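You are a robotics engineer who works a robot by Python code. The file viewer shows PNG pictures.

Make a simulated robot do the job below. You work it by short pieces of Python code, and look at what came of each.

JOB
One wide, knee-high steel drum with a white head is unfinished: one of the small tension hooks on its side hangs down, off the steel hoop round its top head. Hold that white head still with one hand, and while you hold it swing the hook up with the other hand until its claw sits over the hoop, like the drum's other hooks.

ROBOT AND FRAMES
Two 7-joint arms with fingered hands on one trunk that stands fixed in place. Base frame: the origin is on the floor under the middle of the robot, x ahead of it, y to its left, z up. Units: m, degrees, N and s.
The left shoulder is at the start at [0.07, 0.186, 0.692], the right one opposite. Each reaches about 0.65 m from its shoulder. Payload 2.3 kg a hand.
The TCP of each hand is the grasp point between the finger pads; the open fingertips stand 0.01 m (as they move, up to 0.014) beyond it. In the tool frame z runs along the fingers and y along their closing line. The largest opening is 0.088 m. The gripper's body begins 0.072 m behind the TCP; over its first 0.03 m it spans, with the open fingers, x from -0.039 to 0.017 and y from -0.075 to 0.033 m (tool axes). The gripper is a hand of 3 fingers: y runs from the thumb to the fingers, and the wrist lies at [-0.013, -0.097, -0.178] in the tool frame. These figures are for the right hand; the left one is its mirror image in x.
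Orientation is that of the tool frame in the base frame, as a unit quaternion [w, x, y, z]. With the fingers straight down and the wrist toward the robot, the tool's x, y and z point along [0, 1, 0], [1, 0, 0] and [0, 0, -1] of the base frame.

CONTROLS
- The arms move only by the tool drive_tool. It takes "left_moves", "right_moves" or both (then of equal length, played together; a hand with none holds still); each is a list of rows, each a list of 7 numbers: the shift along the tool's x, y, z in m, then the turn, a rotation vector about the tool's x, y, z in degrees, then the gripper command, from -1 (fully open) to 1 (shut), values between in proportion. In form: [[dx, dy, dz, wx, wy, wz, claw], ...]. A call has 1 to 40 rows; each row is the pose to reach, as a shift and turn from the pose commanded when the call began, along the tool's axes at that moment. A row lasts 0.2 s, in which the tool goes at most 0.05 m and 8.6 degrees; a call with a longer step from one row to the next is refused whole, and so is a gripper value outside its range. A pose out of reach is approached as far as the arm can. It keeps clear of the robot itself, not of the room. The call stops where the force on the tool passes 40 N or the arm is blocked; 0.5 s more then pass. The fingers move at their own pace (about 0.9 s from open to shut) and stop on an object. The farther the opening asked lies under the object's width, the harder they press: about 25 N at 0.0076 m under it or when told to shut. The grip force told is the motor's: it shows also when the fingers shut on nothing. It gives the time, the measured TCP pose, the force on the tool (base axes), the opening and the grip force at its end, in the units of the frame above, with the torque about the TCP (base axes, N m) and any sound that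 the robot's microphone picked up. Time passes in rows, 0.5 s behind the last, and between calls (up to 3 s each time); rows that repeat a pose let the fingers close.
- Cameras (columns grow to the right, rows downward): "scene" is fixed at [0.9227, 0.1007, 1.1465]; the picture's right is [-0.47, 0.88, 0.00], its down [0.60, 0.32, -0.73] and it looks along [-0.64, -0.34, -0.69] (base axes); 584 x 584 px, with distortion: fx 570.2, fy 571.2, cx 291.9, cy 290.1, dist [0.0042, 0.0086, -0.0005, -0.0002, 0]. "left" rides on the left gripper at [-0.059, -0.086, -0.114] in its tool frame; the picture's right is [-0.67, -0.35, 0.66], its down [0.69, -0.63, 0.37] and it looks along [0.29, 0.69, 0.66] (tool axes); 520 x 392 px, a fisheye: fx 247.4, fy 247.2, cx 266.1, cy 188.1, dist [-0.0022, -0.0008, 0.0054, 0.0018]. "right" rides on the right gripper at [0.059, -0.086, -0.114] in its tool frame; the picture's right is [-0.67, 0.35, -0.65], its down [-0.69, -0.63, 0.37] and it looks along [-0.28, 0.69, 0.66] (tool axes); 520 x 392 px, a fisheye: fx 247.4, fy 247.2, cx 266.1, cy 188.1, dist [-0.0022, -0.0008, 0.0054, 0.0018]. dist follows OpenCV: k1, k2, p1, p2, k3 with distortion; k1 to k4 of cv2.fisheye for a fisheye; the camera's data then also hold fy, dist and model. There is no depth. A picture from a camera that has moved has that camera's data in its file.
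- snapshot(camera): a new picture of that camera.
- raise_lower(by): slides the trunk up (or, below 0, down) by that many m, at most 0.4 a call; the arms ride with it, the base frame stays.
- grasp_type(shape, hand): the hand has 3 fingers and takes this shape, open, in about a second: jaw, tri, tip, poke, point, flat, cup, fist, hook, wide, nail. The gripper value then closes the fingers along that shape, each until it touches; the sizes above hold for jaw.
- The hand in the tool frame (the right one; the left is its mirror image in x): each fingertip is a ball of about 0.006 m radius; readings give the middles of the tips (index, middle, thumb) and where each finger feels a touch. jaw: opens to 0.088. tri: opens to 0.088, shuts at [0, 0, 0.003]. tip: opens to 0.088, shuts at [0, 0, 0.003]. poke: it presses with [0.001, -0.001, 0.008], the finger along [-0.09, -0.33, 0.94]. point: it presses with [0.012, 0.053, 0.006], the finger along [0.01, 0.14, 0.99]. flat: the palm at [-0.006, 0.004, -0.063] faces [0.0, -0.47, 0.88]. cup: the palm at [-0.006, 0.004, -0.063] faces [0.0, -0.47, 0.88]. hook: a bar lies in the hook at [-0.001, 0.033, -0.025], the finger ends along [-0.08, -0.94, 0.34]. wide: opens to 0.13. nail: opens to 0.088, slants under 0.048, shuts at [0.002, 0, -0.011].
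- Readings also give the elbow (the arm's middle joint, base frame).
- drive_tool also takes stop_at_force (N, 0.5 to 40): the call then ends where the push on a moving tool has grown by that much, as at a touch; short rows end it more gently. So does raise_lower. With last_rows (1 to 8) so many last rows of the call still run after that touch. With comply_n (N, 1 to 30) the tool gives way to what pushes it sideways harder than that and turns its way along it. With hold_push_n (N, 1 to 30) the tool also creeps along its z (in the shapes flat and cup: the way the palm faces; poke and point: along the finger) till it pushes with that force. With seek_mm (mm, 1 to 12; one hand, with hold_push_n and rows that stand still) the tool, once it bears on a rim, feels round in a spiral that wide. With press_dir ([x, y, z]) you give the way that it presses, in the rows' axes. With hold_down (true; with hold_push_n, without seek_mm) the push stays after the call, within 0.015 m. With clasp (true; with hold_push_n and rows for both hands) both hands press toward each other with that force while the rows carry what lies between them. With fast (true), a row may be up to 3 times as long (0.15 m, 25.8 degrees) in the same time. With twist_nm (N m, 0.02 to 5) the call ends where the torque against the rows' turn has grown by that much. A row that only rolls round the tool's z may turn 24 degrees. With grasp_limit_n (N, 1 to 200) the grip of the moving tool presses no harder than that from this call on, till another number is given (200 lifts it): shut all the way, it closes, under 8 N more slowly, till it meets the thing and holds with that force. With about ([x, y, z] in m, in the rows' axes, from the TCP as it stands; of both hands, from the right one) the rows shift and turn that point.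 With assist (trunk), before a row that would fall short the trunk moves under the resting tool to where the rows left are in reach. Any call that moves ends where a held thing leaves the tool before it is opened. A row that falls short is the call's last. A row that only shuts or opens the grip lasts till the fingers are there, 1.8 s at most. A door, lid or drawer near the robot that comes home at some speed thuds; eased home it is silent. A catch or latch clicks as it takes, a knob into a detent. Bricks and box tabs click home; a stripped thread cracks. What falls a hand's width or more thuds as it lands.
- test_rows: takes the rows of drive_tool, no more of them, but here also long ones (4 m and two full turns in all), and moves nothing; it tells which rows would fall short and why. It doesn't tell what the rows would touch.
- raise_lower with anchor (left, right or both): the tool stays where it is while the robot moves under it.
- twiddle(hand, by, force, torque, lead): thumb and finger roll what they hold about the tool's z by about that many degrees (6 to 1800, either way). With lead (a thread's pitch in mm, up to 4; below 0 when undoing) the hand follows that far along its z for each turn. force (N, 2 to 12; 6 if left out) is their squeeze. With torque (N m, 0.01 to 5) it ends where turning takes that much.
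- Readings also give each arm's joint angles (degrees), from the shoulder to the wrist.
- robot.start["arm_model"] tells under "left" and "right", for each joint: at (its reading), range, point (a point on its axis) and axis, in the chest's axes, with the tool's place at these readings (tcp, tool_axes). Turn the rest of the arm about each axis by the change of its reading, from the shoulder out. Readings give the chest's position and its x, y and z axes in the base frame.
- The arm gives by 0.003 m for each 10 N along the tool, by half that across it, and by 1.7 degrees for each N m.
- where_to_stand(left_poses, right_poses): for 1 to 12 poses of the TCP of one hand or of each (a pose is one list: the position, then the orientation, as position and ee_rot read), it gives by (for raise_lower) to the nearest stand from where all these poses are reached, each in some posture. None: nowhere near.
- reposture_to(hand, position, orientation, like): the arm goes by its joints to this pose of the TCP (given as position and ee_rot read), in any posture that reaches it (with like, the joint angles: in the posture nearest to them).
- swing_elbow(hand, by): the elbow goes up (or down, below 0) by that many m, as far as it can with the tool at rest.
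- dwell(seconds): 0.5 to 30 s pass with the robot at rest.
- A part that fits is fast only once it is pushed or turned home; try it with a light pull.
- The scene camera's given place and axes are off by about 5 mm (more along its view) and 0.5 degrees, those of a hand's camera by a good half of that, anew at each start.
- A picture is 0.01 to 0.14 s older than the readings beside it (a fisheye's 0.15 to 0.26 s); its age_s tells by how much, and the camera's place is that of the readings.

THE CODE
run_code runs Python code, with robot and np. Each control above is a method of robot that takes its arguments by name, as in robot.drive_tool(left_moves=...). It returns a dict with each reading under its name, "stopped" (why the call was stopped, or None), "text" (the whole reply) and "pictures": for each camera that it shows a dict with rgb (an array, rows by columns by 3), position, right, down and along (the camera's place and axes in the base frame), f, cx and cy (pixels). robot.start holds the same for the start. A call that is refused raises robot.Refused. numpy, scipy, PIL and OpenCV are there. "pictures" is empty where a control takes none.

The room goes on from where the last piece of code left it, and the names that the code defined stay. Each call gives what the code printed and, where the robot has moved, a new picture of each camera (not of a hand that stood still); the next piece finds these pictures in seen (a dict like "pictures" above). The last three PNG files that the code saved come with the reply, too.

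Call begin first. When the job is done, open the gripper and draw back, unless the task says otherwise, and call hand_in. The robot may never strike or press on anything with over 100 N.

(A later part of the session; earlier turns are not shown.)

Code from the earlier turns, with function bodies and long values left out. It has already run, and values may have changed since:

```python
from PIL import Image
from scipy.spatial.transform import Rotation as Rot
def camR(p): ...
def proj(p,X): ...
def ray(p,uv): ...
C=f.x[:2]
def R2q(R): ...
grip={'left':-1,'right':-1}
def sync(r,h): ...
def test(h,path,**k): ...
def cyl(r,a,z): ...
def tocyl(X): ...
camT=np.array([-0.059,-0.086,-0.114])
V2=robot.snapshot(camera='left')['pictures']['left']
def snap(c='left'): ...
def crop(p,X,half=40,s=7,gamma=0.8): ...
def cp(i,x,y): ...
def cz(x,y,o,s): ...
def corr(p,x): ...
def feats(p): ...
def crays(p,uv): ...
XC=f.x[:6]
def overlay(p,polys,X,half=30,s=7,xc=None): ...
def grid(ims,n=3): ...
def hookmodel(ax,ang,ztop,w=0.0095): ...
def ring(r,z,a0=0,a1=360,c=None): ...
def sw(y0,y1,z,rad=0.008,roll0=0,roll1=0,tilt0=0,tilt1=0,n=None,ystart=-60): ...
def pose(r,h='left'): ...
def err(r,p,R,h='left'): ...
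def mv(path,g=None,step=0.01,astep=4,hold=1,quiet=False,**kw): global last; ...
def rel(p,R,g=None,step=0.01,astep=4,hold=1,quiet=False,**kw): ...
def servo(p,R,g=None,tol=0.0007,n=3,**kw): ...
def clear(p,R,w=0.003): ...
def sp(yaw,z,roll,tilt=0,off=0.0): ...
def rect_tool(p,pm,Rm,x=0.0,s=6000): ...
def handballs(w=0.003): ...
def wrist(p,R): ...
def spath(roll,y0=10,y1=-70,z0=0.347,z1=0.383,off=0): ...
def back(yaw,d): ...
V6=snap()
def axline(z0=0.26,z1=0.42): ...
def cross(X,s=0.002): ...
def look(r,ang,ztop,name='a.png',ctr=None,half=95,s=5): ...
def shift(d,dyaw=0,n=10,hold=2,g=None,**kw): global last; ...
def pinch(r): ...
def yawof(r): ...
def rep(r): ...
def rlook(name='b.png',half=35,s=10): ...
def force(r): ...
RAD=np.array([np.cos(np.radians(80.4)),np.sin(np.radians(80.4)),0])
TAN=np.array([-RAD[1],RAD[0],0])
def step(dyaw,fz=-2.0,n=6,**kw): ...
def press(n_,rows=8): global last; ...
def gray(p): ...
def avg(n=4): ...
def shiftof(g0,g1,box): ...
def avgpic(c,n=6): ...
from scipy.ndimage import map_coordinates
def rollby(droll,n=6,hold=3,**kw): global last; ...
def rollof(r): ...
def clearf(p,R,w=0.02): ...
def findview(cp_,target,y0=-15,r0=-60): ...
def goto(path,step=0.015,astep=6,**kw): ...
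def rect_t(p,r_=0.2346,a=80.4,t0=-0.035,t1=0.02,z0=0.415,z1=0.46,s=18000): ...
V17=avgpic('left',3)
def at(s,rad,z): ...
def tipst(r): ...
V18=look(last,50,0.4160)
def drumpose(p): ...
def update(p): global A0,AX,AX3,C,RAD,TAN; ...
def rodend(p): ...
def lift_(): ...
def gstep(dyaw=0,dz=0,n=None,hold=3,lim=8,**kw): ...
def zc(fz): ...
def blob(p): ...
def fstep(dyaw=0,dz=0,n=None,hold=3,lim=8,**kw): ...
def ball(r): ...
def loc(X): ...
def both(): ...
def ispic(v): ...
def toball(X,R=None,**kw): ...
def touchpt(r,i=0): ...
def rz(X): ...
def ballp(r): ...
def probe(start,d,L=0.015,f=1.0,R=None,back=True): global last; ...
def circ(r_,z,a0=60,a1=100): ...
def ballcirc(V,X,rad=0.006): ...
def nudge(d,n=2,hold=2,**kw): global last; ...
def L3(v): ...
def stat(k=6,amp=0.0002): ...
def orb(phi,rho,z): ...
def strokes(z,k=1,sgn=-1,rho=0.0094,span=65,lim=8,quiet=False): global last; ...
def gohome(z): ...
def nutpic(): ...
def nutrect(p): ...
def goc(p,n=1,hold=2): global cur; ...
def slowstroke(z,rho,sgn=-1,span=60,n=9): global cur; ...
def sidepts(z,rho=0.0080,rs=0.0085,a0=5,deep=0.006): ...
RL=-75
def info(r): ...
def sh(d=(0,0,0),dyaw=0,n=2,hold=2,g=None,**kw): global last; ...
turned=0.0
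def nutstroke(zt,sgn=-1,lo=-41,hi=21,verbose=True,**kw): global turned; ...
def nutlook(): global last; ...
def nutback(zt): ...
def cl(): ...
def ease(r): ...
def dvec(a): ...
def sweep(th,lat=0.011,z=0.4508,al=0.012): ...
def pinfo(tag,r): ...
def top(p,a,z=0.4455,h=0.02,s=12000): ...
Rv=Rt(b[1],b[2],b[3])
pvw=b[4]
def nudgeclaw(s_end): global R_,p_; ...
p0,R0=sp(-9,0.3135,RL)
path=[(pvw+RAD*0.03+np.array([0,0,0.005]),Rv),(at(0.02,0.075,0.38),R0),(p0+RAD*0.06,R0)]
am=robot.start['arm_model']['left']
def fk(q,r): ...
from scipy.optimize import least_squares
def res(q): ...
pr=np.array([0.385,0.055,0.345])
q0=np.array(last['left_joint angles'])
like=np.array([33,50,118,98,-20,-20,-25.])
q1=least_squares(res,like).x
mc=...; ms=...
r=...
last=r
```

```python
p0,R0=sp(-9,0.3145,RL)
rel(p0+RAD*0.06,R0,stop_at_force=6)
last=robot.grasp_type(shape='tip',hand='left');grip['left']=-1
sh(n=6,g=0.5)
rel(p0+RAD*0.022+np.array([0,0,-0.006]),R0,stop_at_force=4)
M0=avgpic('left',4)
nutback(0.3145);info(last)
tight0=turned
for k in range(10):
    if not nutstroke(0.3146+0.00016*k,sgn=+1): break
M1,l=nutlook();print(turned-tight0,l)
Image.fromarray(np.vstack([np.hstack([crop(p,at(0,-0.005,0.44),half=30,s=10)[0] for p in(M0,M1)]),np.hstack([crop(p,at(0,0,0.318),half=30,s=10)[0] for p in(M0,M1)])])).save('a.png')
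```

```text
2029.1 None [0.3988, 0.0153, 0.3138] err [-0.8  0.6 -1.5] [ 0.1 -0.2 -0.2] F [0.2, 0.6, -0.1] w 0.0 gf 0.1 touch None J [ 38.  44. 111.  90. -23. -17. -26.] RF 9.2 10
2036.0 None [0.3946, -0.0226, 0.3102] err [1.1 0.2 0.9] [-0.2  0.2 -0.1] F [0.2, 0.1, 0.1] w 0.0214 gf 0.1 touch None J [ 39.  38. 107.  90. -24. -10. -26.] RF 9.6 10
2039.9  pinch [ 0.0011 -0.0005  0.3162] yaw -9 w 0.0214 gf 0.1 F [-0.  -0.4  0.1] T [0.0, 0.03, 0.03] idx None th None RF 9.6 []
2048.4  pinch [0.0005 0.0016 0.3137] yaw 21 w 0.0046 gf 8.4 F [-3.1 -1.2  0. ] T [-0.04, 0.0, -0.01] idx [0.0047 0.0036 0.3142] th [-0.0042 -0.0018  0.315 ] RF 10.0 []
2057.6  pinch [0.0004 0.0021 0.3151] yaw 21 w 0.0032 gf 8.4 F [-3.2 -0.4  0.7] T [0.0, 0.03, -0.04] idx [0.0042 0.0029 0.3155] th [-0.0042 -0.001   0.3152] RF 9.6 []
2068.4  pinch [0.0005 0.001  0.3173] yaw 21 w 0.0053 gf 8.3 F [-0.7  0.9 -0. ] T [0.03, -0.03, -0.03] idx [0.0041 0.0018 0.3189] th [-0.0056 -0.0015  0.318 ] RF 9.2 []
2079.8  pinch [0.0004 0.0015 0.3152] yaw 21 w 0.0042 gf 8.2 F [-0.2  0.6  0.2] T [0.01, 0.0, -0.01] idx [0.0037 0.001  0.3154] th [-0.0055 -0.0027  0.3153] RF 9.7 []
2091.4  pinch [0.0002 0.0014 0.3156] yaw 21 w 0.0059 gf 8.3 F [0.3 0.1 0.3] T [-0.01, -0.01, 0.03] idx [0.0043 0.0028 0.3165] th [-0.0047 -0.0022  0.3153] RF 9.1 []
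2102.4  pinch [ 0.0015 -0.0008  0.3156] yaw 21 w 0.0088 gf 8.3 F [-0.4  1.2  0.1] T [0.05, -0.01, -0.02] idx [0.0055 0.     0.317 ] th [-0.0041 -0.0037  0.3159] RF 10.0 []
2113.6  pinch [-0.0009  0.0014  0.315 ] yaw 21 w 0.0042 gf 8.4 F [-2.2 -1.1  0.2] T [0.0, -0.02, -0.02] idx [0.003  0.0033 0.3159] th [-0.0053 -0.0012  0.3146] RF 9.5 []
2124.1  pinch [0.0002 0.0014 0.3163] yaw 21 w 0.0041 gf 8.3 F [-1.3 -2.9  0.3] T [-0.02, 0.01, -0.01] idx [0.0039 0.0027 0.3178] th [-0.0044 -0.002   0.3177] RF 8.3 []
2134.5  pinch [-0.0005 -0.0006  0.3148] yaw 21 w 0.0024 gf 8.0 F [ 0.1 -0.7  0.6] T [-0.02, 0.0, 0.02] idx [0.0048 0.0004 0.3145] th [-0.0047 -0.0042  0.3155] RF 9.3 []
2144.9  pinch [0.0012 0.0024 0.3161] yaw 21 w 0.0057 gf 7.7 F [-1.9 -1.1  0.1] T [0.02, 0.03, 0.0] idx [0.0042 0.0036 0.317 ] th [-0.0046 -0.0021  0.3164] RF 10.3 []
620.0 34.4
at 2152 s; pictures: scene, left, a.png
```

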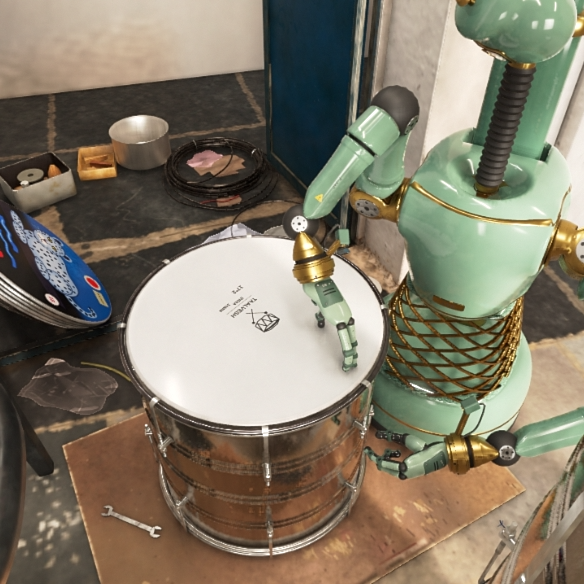

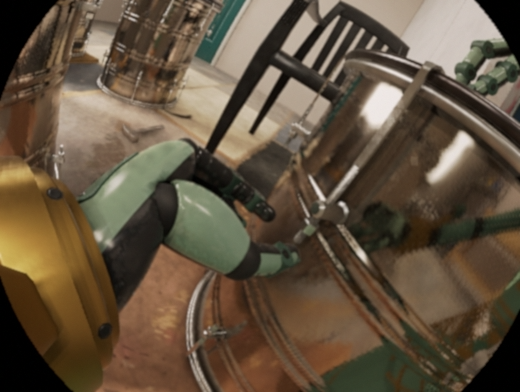

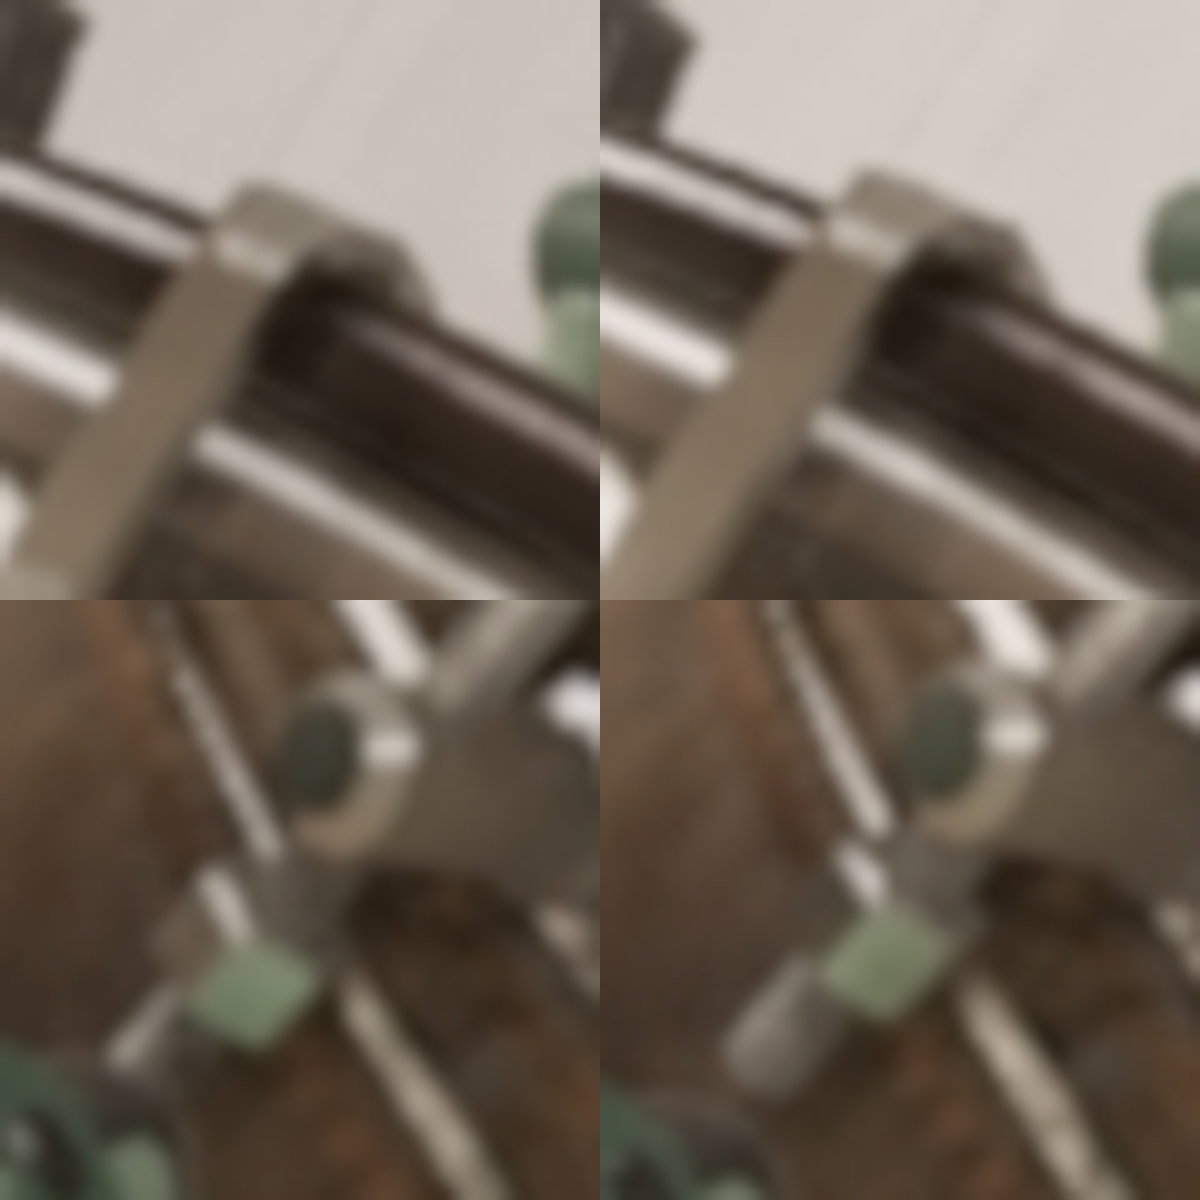

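```python
nutback(0.3162)
for k in range(10,30):
    if not nutstroke(min(0.3146+0.00016*k,0.3195),sgn=+1): break
M2,l=nutlook();print(turned-tight0,l)
Image.fromarray(np.vstack([np.hstack([crop(p,at(0,-0.005,0.44),half=30,s=10)[0] for p in(M0,M2)]),np.hstack([crop(p,at(0,0,0.318),half=30,s=10)[0] for p in(M0,M2)])])).save('a.png')
```

```text
2165.4  pinch [-0.0006  0.0009  0.3172] yaw 21 w 0.0043 gf 7.5 F [ 1.2 -0.4  0.2] T [0.02, 0.0, 0.0] idx [0.0044 0.0028 0.3168] th [-0.0043 -0.002   0.3171] RF 9.5 []
2175.2  pinch [-0.0005  0.0005  0.317 ] yaw 21 w 0.0054 gf 8.1 F [1.3 0.8 1.2] T [-0.01, 0.03, -0.02] idx [0.004  0.0036 0.3169] th [-0.0045 -0.0012  0.3173] RF 10.0 []
2186.4  pinch [0.0001 0.002  0.3164] yaw 21 w 0.0052 gf 7.8 F [-1.  -0.3  0.1] T [0.0, 0.0, 0.0] idx [0.0035 0.0027 0.3171] th [-0.0052 -0.0018  0.3158] RF 9.1 []
2197.6  pinch [-0.0002  0.0005  0.3167] yaw 21 w 0.0061 gf 7.9 F [-0.2  0.7 -0.4] T [0.02, 0.0, -0.05] idx [0.0039 0.0012 0.3175] th [-0.0046 -0.0026  0.3171] RF 9.2 []
2207.9  pinch [-0.0004  0.0021  0.316 ] yaw 21 w 0.0047 gf 8.0 F [-0.2  0.8 -0.1] T [0.01, 0.0, 0.0] idx [0.004  0.002  0.3184] th [-0.0054 -0.0016  0.3189] RF 10.0 []
2217.5  pinch [-0.0006  0.0014  0.3176] yaw 21 w 0.0037 gf 8.0 F [-0.7  1.9  0.5] T [-0.01, 0.02, 0.01] idx [0.0036 0.0026 0.3177] th [-0.0059 -0.0018  0.3176] RF 9.4 []
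2227.5  pinch [0.0008 0.0019 0.3184] yaw 21 w 0.0061 gf 8.3 F [-0.4 -3.3 -0.4] T [0.0, -0.01, 0.01] idx [0.0041 0.0039 0.3186] th [-0.0037 -0.0017  0.3189] RF 9.8 []
2238.0  pinch [ 0.0003 -0.0002  0.3166] yaw 21 w 0.0059 gf 8.2 F [-0.8  0.3 -0.2] T [0.02, -0.02, -0.03] idx [0.0038 0.0015 0.3184] th [-0.0047 -0.0041  0.3175] RF 9.6 []
2247.6  pinch [0.0014 0.0003 0.3192] yaw 21 w 0.0052 gf 8.1 F [ 0.3 -0.8  0.4] T [0.02, 0.02, -0.01] idx [0.0041 0.0004 0.3197] th [-0.0043 -0.0042  0.3202] RF 10.7 []
2257.9  pinch [-0.0008  0.0015  0.318 ] yaw 21 w 0.006 gf 8.0 F [1.3 0.6 0.3] T [0.01, -0.01, -0.02] idx [0.0027 0.0025 0.3192] th [-0.0063 -0.0017  0.3192] RF 11.0 []
2267.5  pinch [0.0022 0.0018 0.3181] yaw 21 w 0.0066 gf 8.3 F [-1.8  1.3  0. ] T [-0.03, -0.01, -0.01] idx [0.0052 0.0032 0.3192] th [-0.0036 -0.0013  0.3191] RF 10.9 []
2278.5  pinch [ 0.0004 -0.0008  0.318 ] yaw 21 w 0.0057 gf 8.0 F [-0.5  0.1 -0.1] T [-0.01, -0.03, 0.01] idx [0.0045 0.0014 0.3185] th [-0.0026 -0.0039  0.319 ] RF 10.3 []
2289.0 stopped in row 10 (left hand): the force pinch [-0.0008  0.0008  0.3182] yaw 12 w 0.0 gf 7.8 F [6.  0.8 0. ] T [0.0, 0.03, 0.03] idx [0.0026 0.0004 0.319 ] th [-0.0073 -0.0028  0.3195] RF 9.1 []
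1364.0 31.1
at 2297 s; pictures: scene, left, a.png
```

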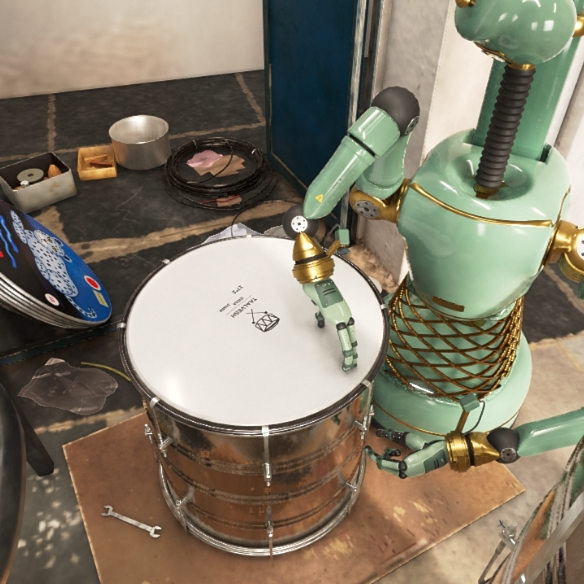

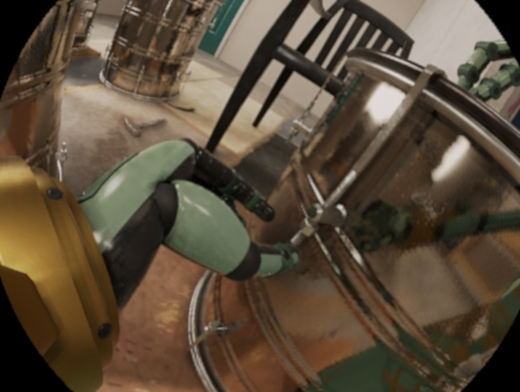

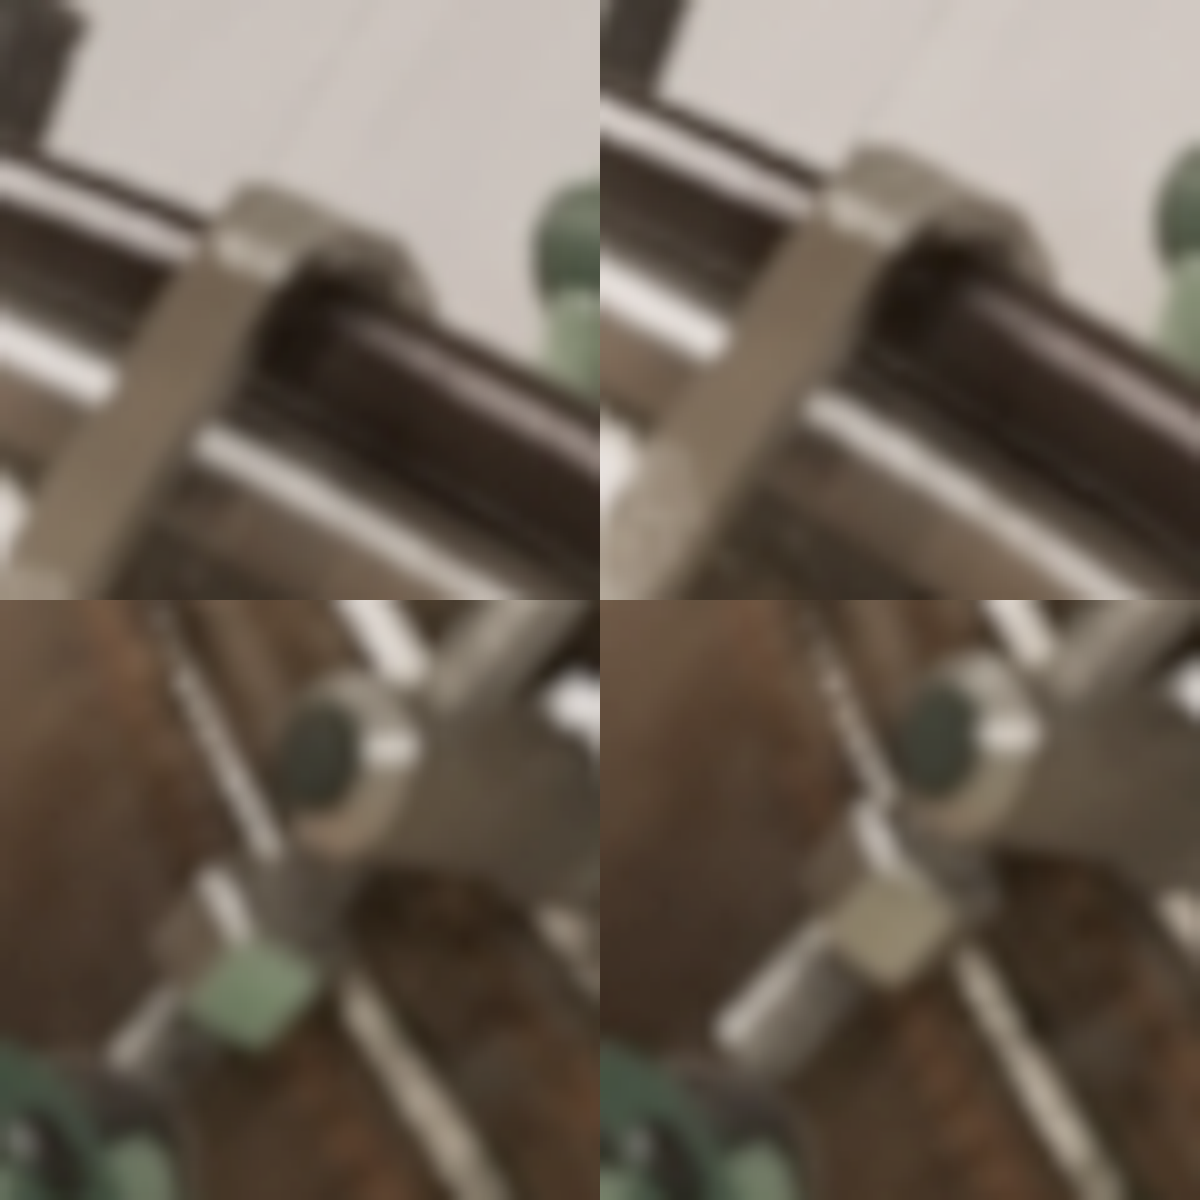

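```python
turned+=53
nutback(0.3183)
for k in range(23,33):
    if not nutstroke(min(0.3146+0.00016*k,0.3195),sgn=+1): break
M3,l=nutlook();print(turned-tight0,l)
Image.fromarray(np.vstack([np.hstack([crop(p,at(0,-0.005,0.44),half=30,s=10)[0] for p in(M0,M3)]),np.hstack([crop(p,at(0,0,0.318),half=30,s=10)[0] for p in(M2,M3)])])).save('a.png')
# the pose from which V17 was taken
Rcam=camR(M3).T;pm,Rm=pose(last);Rtc=Rm.T@Rcam
R17=camR(V17).T@Rtc.T;p17=V17['position']-R17@camT
print(p17,np.round(R17,2),clearf(p17,R17),wrist(p17,R17))
```

```text
2309.0  pinch [0.0004 0.0006 0.318 ] yaw 21 w 0.0055 gf 8.1 F [-0.   0.3 -0.1] T [-0.01, 0.0, 0.0] idx [0.0041 0.0025 0.3186] th [-0.0043 -0.0033  0.3203] RF 10.2 []
2320.0  pinch [0.001  0.0006 0.3185] yaw 21 w 0.006 gf 8.3 F [-0.2 -0.4 -0.1] T [-0.03, 0.02, -0.02] idx [0.0046 0.0011 0.3191] th [-0.0043 -0.0037  0.3191] RF 8.7 []
2330.2  pinch [0.0011 0.0018 0.3176] yaw 21 w 0.0039 gf 7.7 F [ 1.5 -1.1 -0.1] T [0.02, 0.0, -0.02] idx [0.0051 0.0018 0.3166] th [-0.005  -0.0015  0.3188] RF 9.5 []
2339.2  pinch [0.0004 0.0013 0.3174] yaw 21 w 0.0069 gf 8.2 F [-1.  -0.2  1. ] T [-0.01, 0.07, -0.01] idx [0.0032 0.0019 0.3175] th [-0.0051 -0.0029  0.3177] RF 10.2 []
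2349.4  pinch [0.0002 0.     0.319 ] yaw 21 w 0.0044 gf 8.0 F [1.8 0.6 0.6] T [0.0, -0.01, 0.03] idx [0.004  0.0022 0.3182] th [-0.0053 -0.003   0.3197] RF 10.5 []
2359.0  pinch [-0.0009  0.0007  0.3201] yaw 21 w 0.0058 gf 8.2 F [ 0.3  2.1 -0.1] T [0.01, -0.02, 0.03] idx [0.0025 0.0019 0.3213] th [-0.0063 -0.0013  0.3206] RF 9.5 []
2368.8  pinch [-0.001   0.001   0.3194] yaw 21 w 0.0059 gf 7.8 F [ 1.  -0.2 -0.1] T [0.01, 0.01, 0.03] idx [0.0027 0.0024 0.3204] th [-0.0059 -0.0023  0.3208] RF 9.5 []
2380.3  pinch [-0.0012 -0.0006  0.32  ] yaw 21 w 0.0101 gf 4.3 F [-0.1 -1.3 -0.1] T [-0.02, -0.03, -0.01] idx [0.0032 0.0015 0.3203] th [-0.006  -0.0035  0.3216] RF 9.7 []
2390.8  pinch [-0.0007  0.0015  0.3201] yaw 21 w 0.0076 gf 4.0 F [-0.4 -1.2 -0. ] T [0.0, -0.01, -0.01] idx [0.0025 0.0031 0.3201] th [-0.0062 -0.0029  0.3214] RF 9.8 []
2400.0  pinch [-0.0006  0.0019  0.3196] yaw 21 w 0.0055 gf 8.0 F [-3.5 -0.5  0.1] T [0.03, -0.02, -0.03] idx [0.0024 0.0029 0.3191] th [-0.0059 -0.0021  0.3202] RF 9.2 []
2037.0 30.9
[ 0.4621 -0.0313  0.2437] [[ 0.47  0.88 -0.06]
 [ 0.51 -0.32 -0.79]
 [-0.72  0.34 -0.61]] 0.01841512703363985 [0.3928 0.1481 0.309 ]
at 2408 s; pictures: scene, a.png
```

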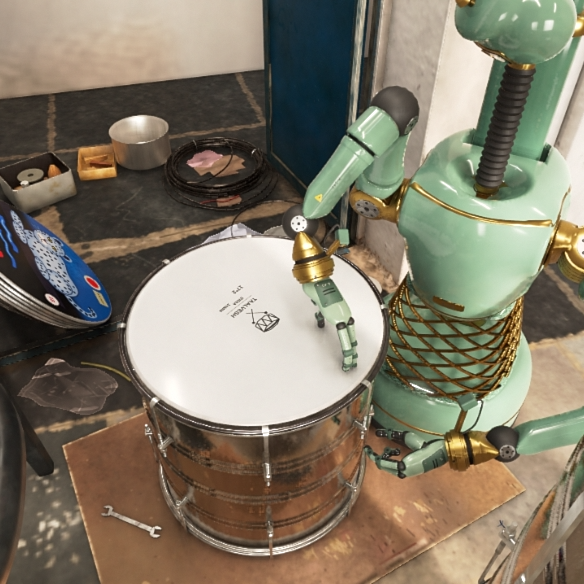

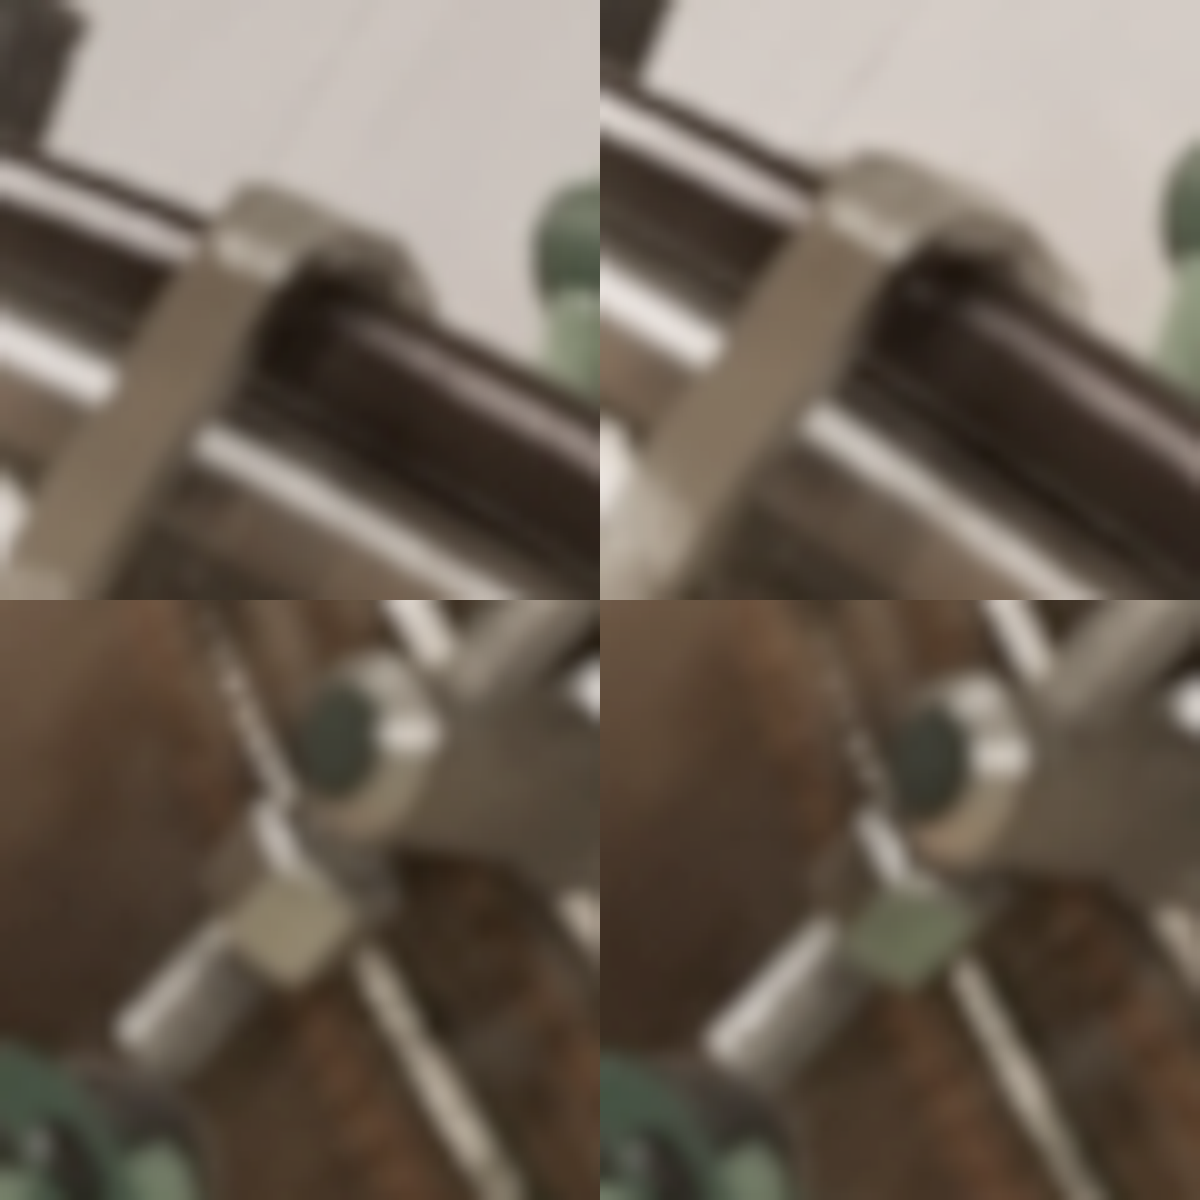

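```python
pm,Rm=pose(last)
sh(RAD*0.03,n=4);pm,Rm=pose(last)
path=[(p17+RAD*0.03,R17),(p17,R17)]
test('left',path,base=pose(last))
goto(path);rel(p17,R17,quiet=True)
V20=avgpic('left',5);print(V20['position'],V17['position'])
Image.fromarray(np.hstack([rect_t(corr(p,XC),a=A0,t0=-0.016,t1=0.016,z0=0.29,z1=0.342,s=18000) for p in(V17,V20)])).save('a.png')
```

```text
every row is in reach
left fingertips at the last pose, as now bent (base frame): [[0.476, -0.039, 0.247], [0.465, 0.005, 0.261], [0.446, -0.027, 0.236]]
path clearance 0.018
2417.2 None [0.4597, -0.0311, 0.2432] err [-2.4  0.2 -0.5] [-0.1  0.2  0. ] F [0.16, 0.09, -0.16] w 0.0247 gf 0.1 touch None J [ 53.  20.  88.  52.  13. -24. -83.] RF 10.35 10
[0.3649 0.0577 0.326 ] [0.3652 0.0567 0.3258]
at 2420 s; pictures: scene, left, a.png
```

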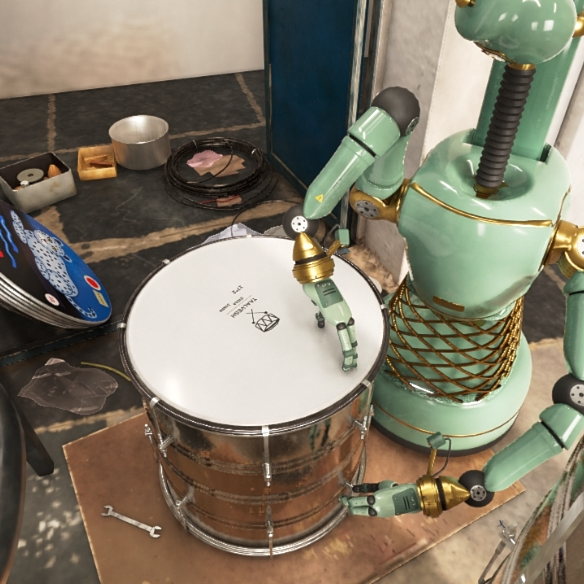

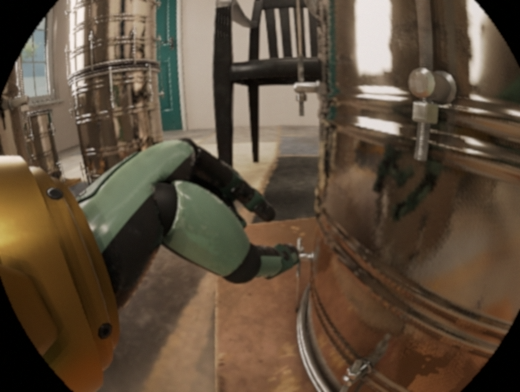

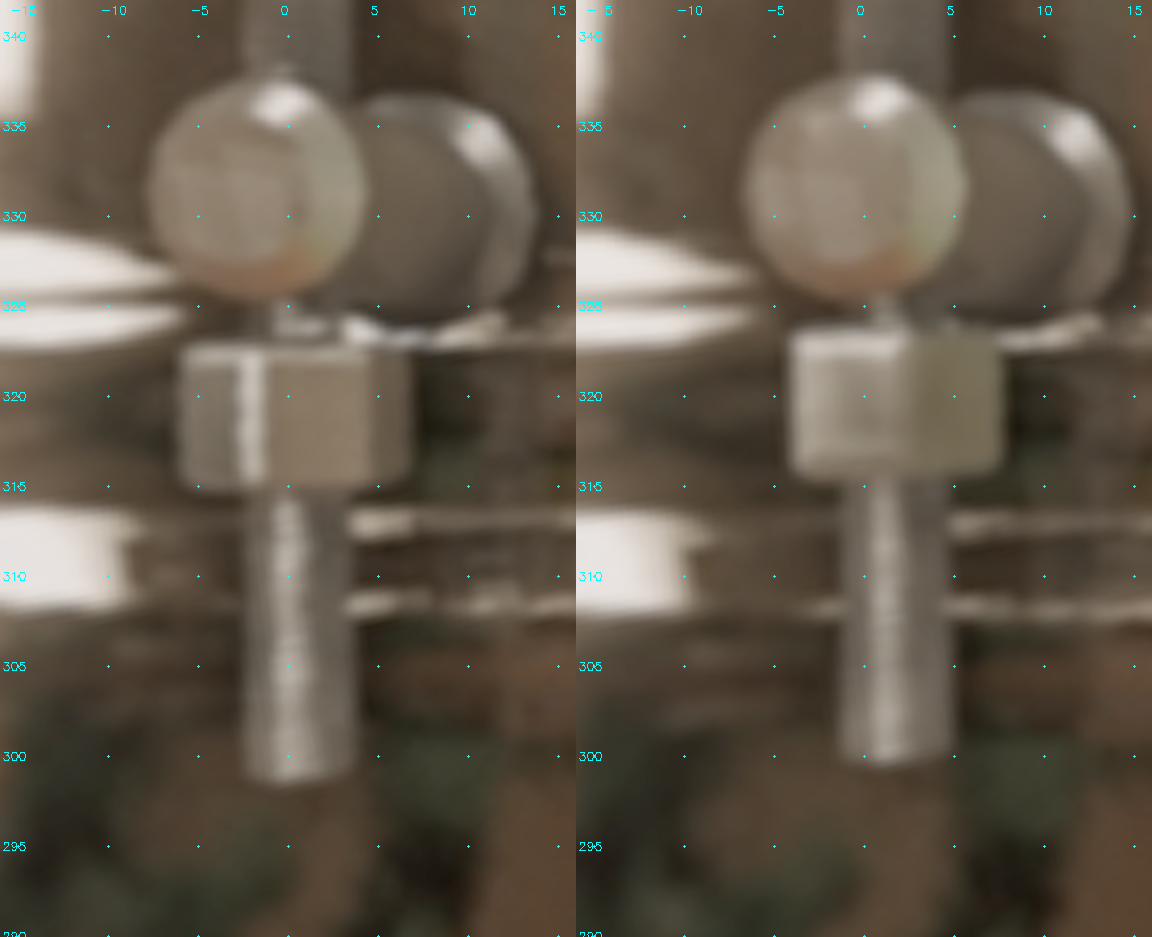

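```python
from scipy.ndimage import gaussian_filter1d
def rt(p):
    s=18000;tt=np.arange(-0.016,0.016,1/s);zz=np.arange(0.342,0.29,-1/s);T,Z=np.meshgrid(tt,zz)
    X=cyl(0.2346,A0,0)+T.reshape(-1,1)*TAN+Z.reshape(-1,1)*np.array([0,0,1])
    uv=proj(corr(p,XC),X).reshape(*T.shape,2)
    g=(np.array(p['rgb']).astype(float)/255)**2.2
    return map_coordinates(g.mean(2),[uv[...,1],uv[...,0]],order=3)
def edge(im,x0,x1,y0,y1,sg):
    pr=im[:,x0:x1].mean(1);d=gaussian_filter1d(pr,3,order=1)*sg;i=y0+np.argmax(d[y0:y1]);w=np.maximum(d[i-12:i+13],0)**2
    return (np.arange(i-12,i+13)*w).sum()/w.sum()/18
for nm,p,xc in(('V17',V17,300),('now',V20,321)):
    im=rt(p)
    nb=[edge(im,xc+a,xc+b,460,505,-1) for a,b in((-95,-62),(62,90))]
    nt=[edge(im,xc+a,xc+b,318,360,1) for a,b in((-95,-62),)]
    re=[edge(im,xc+a,xc+b,750,800,-1) for a,b in((-35,35),(-25,0))]
    print(nm,'nut bottom',np.round(nb,2),'nut top',np.round(nt,2),'rod end',np.round(re,2),'protrusion',np.round(np.mean(re)-np.array(nb),2),np.round(np.mean(re)-np.array(nt),2))
ims=[crop(V2,at(0,0,0.286),half=22,s=9)[0]]+[crop(p,at(0,0,0.286),half=22,s=9)[0] for p in(V6,V18)]
Image.fromarray(np.hstack(ims)).save('a.png')
```

```text
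V17 nut bottom [27.14 26.79] nut top [19.23] rod end [43.17 43.19] protrusion [16.04 16.39] [23.95]
now nut bottom [26.3  26.12] nut top [18.62] rod end [42.14 42.16] protrusion [15.85 16.03] [23.53]
at 2420 s; pictures: a.png
```

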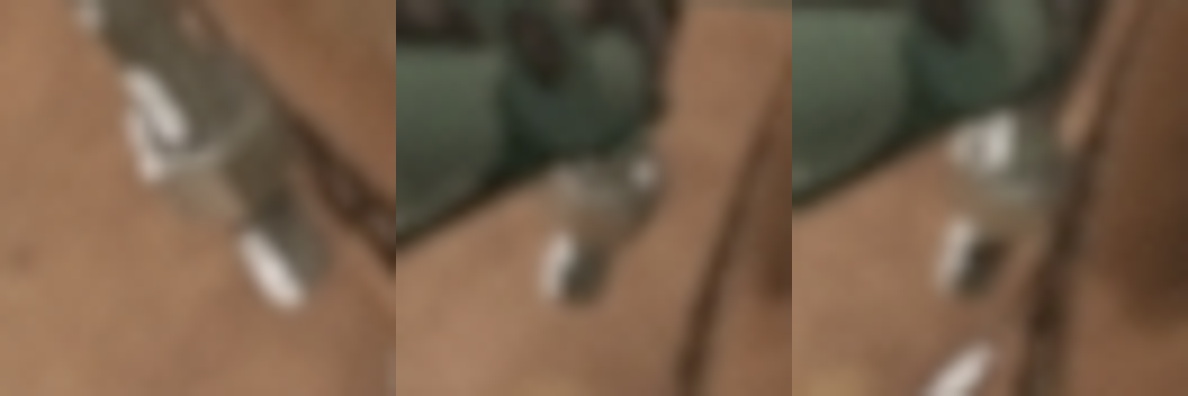

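```python
def tonut():
    p0,R0=sp(-9,0.3195,RL)
    goto([(p17+RAD*0.03,R17),(p0+RAD*0.05,R0)],minc=0.002)
    sh(at(0,0.022,0.3195)-pinch(last),n=4,g=0.5);nutback(0.3195)
def to17():
    sh(dyaw=-9-yawof(last),n=5,hold=1,g=0.5);sh(RAD*0.05+np.array([0,0,-0.008]),n=7)
    goto([(p17+RAD*0.03,R17),(p17,R17)]);rel(p17,R17,quiet=True)
    return avgpic('left',6)
def nutturn(a,b,zt=0.3197):
    e=at(0,0.0005,zt)-pinch(last)
    r=sh(0.6*e,dyaw=a-yawof(last),n=8,hold=1,g=0.5,stop_at_force=4)
    for _ in range(2): e=at(0,0.0005,zt)-pinch(last);sh(0.5*e,n=1,hold=1)
    r=sh(n=1,hold=6,g=1,grasp_limit_n=8);info(r)
    r=sh(dyaw=b-a,n=10,hold=2,stop_at_force=7);info(r)
    sh(n=1,hold=2,g=0.5)
def meas(p):
    im=rt(p);pr=im[640:740].mean(0);xc=int(round(np.argmax(gaussian_filter1d(pr,6)[230:380])+230))+10
    nb=[edge(im,xc+a,xc+b,450,505,-1) for a,b in((-95,-62),(62,90))]
    nt=[edge(im,xc+a,xc+b,305,360,1) for a,b in((-95,-62),)]
    re=[edge(im,xc+a,xc+b,750,800,-1) for a,b in((-35,35),(-25,0))]
    print('xc',xc,'rod end',np.round(re,2),'protrusion',np.round(np.mean(re)-np.array(nb),2),np.round(np.mean(re)-np.array(nt),2))
tonut();nutturn(-43,-11);V21=to17()
for p in(V17,V20,V21): meas(p)
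Image.fromarray(np.hstack([rect_t(corr(p,XC),a=A0,t0=-0.016,t1=0.016,z0=0.29,z1=0.342,s=18000) for p in(V17,V21)])).save('a.png')
```

```text
path clearance 0.018
2427.8 None [0.3989, 0.0045, 0.3208] err [ 0.9 -0.4  0.5] [ 0.1 -0.2  0.4] F [-0.27, -0.05, 0.11] w 0.0247 gf 0.0 touch None J [ 52.  45.  91.  92.  26. -13. -67.] RF 9.95 10
2438.7  pinch [ 0.0019 -0.0004  0.3189] yaw -43 w 0.0052 gf 8.3 F [ 0.7 -0.2 -0. ] T [0.0, 0.0, -0.01] idx [ 0.0032 -0.0036  0.3197] th [-0.0035  0.0044  0.3188] RF 10.0 []
2441.4  pinch [0.0006 0.0013 0.3196] yaw -11 w 0.0051 gf 8.4 F [ 1.6  1.7 -0.1] T [-0.01, 0.05, -0.01] idx [0.0041 0.0002 0.3219] th [-0.0065  0.0005  0.3201] RF 9.8 []
path clearance 0.018
2452.8 None [0.4617, -0.032, 0.2432] err [-0.4 -0.7 -0.5] [0.2 0.2 0.1] F [-0.15, -0.22, 0.3] w 0.0247 gf 0.1 touch None J [ 55.  20.  85.  52.  17. -24. -85.] RF 9.31 10
xc 299 rod end [43.17 43.19] protrusion [16.04 16.39] [23.95]
xc 320 rod end [42.14 42.16] protrusion [16.73 16.02] [23.53]
xc 335 rod end [43.02 43.05] protrusion [15.74 15.87] [23.53]
at 2456 s; pictures: scene, a.png
```

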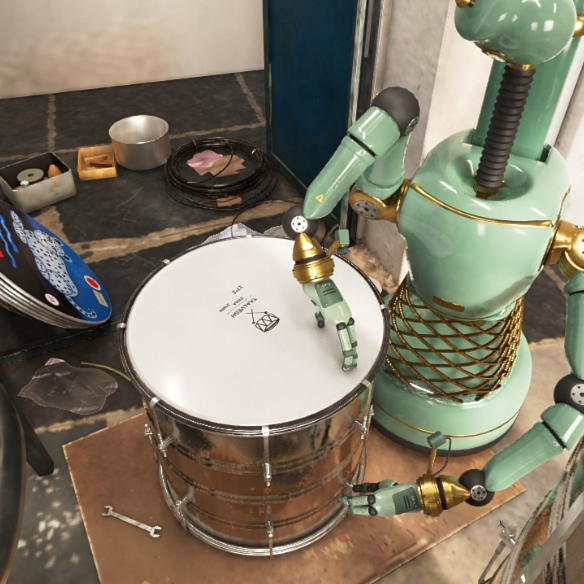

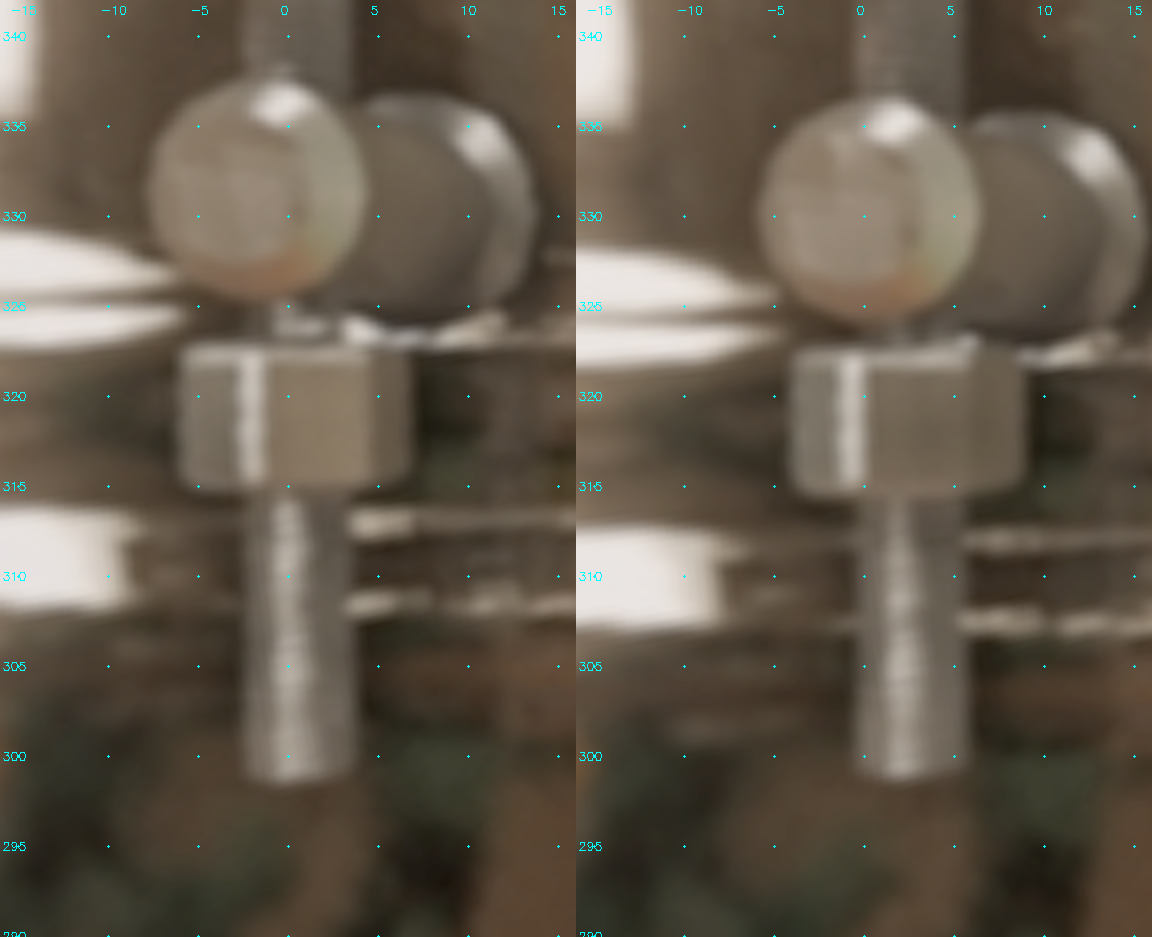

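```python
def rtg(p): return (np.maximum(rt(p),1e-4)**(1/2.2))
def fitpatch(A,B,mask,x0=(35,0,0),scale=True,fs=0):
    yy,xx=np.nonzero(mask);yy=yy[::7];xx=xx[::7];cy,cx=yy.mean(),xx.mean();a=A[yy,xx]
    def f(x):
        s=1+(x[2]/100 if scale else fs)
        b=map_coordinates(B,[cy+(yy-cy)*s+x[1],cx+(xx-cx)*s+x[0]],order=1)
        M=np.c_[b,np.ones_like(b),(xx-cx)/100,(yy-cy)/100];c=np.linalg.lstsq(M,a,rcond=None)[0];return M@c-a
    r=least_squares(f,x0,loss='soft_l1',f_scale=0.02,diff_step=None,x_scale=[1,1,1]);return r.x,(cx,cy),np.std(r.fun)
A=rtg(V17);B=rtg(V21);Y,X_=np.mgrid[:A.shape[0],:A.shape[1]]
cap=np.hypot(X_-257,Y-188)<122
cap&=Y<298
nut=(X_>170)&(X_<420)&(Y>350)&(Y<510)&~((X_>345)&(Y>502))
nut2=(X_>172)&(X_<265)&(Y>335)&(Y<508)
rod=(X_>232)&(X_<368)&(Y>740)&(Y<810)
for nm,m,x0 in(('cap',cap,(35,20,0)),('nut',nut,(35,3,0)),('nut2',nut2,(35,3,0))):
    print(nm,fitpatch(A,B,m,x0))
for nm,m,x0 in(('nut',nut,(35,3,0)),('nut2',nut2,(35,3,0)),('rod',rod,(35,-3,0))):
    x,c,e=fitpatch(A,B,m,x0,scale=False);print(nm,np.round(x[:2]/18,3),c,e)
print(loc(V17['position']),loc(V20['position']),loc(V21['position']))
```

```text
cap (array([36.6795, 20.2943,  1.0653]), (np.float64(256.95874083129587), np.float64(185.75336185819071)), np.float64(0.020002302025954526))
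nut (array([26.7388,  8.0361,  5.799 ]), (np.float64(293.78681476173415), np.float64(428.9826227158724)), np.float64(0.048988931397655665))
nut2 (array([25.9615, -0.1355, -7.6572]), (np.float64(218.52587350729766), np.float64(421.4834144183989)), np.float64(0.03736590685802802))
nut [1.347 0.453] (np.float64(293.78681476173415), np.float64(428.9826227158724)) 0.05124612463197331
nut2 [1.338 0.208] (np.float64(218.52587350729766), np.float64(421.4834144183989)) 0.04022037766671852
rod [ 1.971 -0.15 ] (np.float64(300.0285499624343), np.float64(774.984973703982)) 0.01244093302800871
[-0.0407  0.0988  0.3258] [-0.0412  0.0997  0.326 ] [-0.0426  0.0984  0.3255]
at 2456 s; pictures: none, as the robot has not moved
```

```python
def g2(p): return np.array(p['rgb']).astype(float).mean(2)
def match(A,B,u,v,h=8,hv=None,x0=None):
    hv=hv or h;yy,xx=np.mgrid[-hv:hv+1,-h:h+1];a=map_coordinates(A,[v+yy.ravel(),u+xx.ravel()],order=3)
    from scipy.ndimage import spline_filter
    def f(x):
        b=map_coordinates(B,[v+yy.ravel()+x[1],u+xx.ravel()+x[0]],order=3,prefilter=False)
        M=np.c_[b,np.ones_like(b)];c=np.linalg.lstsq(M,a,rcond=None)[0];return M@c-a
    best=min(((np.std(f((dx,dy))),dx,dy) for dx in range(-7,8) for dy in range(-7,8)))
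    r=least_squares(f,[best[1]+0.01,best[2]+0.01]);return r.x,np.std(r.fun)/np.std(a)
from scipy.ndimage import spline_filter
A=g2(V17);P17=corr(V17,XC)
def oncyl(u,v,r_):
    d=ray(P17,u,v) if ray.__code__.co_argcount==3 else ray(P17,(u,v));d=np.array(d).reshape(-1)[-3:];o=P17['position'];oc=o[:2]-C
    a=d[:2]@d[:2];b=2*oc@d[:2];c=oc@oc-r_**2;D=max(b*b-4*a*c,0);return o+d*((-b-np.sqrt(D))/(2*a))
im=np.array(V17['rgb']).astype(np.uint8);Image.fromarray(im).resize((1300,980),Image.LANCZOS).save('a.png')
```

```text
at 2456 s; pictures: a.png
```

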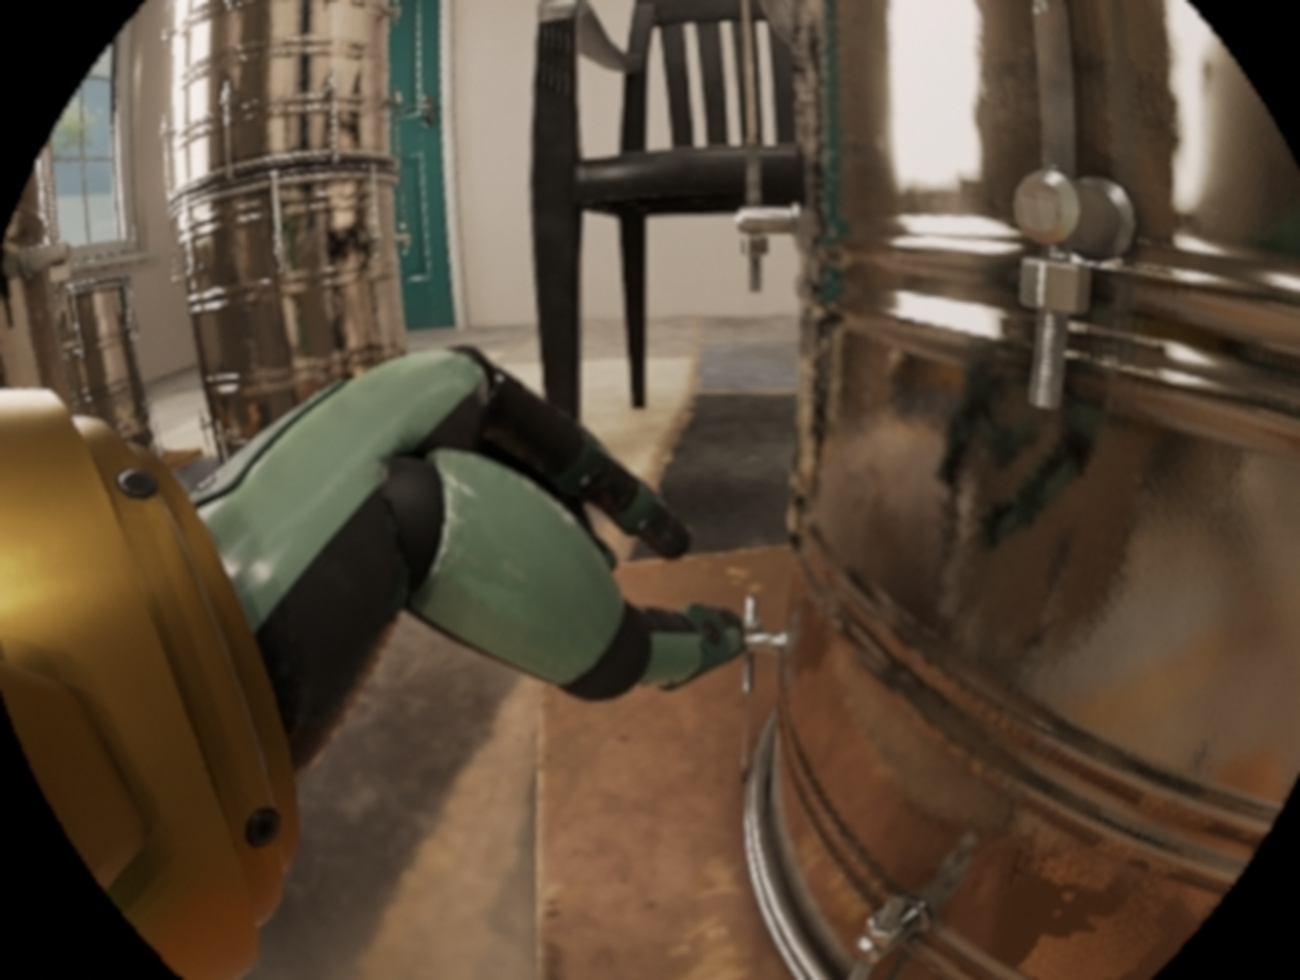

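```python
o=P17['position']
feats=[((1046,206),0.101,9,9),((1115,215),0.124,7,14),((765,220),np.linalg.norm(cyl(0.23,A0-45,0.331)-o),10,6),((755,268),np.linalg.norm(cyl(0.2346,A0-45,0.31)-o),6,10),
       ((890,925),None,10,10),((768,640),None,7,7),((1060,920),'shell',12,12),((425,112),3.0,8,8),((405,240),3.0,7,7),((638,398),1.4,8,8),((630,180),1.2,12,12),((90,160),3.5,12,12),((335,110),1.4,10,10),((275,190),1.3,10,10),((455,320),3.0,8,8)]
def relpose(P):
    B=spline_filter(g2(P));X=[];U=[]
    for (u,v),d,h,hv in feats:
        u,v=(u+.5)/2.5-.5,(v+.5)/2.5-.5;dr=ray(P17,(u,v))
        Xw=oncyl(u,v,0.216) if d=='shell' else (oncyl(u,v,0.233) if d is None else o+dr*d)
        x,q=match(A,B,u,v,h,hv)
        if q<0.45: X.append(Xw);U.append([u+x[0],v+x[1]])
    X=np.array(X);U=np.array(U)
    r=least_squares(lambda x:(proj(corr(P17,x),X)-U).ravel(),np.zeros(6),loss='soft_l1',f_scale=0.15,x_scale=[1e-3]*6)
    c=corr(P17,r.x);print(len(X),'dt',np.round(L3(c['position']-o)*1000,2),'rms',np.round(np.std(r.fun),3))
    c=dict(c);c['rgb']=P['rgb'];return c
def rt2(c):
    s=18000;tt=np.arange(-0.016,0.016,1/s);zz=np.arange(0.342,0.29,-1/s);T,Z=np.meshgrid(tt,zz)
    X=cyl(0.2346,A0,0)+T.reshape(-1,1)*TAN+Z.reshape(-1,1)*np.array([0,0,1]);uv=proj(c,X).reshape(*T.shape,2)
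    return map_coordinates(((np.array(c['rgb']).astype(float)/255)**2.2).mean(2),[uv[...,1],uv[...,0]],order=3)
def meas2(c,xc=300):
    im=rt2(c)
    nb=[edge(im,xc+a,xc+b,455,505,-1) for a,b in((-100,-68),(62,90),(-15,45))]
    nt=[edge(im,xc+a,xc+b,305,360,1) for a,b in((-100,-68),)]
    re=[edge(im,xc+a,xc+b,750,800,-1) for a,b in((-35,35),(-25,0))]
    print('rod end',np.round(re,2),'protrusion',np.round(np.mean(re)-np.array(nb),2),np.round(np.mean(re)-np.array(nt),2));return im
c20,c21=relpose(V20),relpose(V21)
ims=[meas2(c) for c in(P17,c20,c21)]
Image.fromarray((255*np.clip(np.hstack([i[:,120:480] for i in ims]),0,1)**(1/2.2)).astype(np.uint8)).save('a.png')
```

```text
14 dt [ 1.12 -0.82 -0.04] rms 0.377
14 dt [ 0.21 -1.    0.62] rms 0.393
rod end [43.17 43.19] protrusion [16.04 16.39 16.33] [23.95]
rod end [41.77 41.8 ] protrusion [15.81 15.73 16.36] [23.11]
rod end [41.8  41.83] protrusion [15.57 15.76 15.3 ] [23.44]
at 2456 s; pictures: a.png
```

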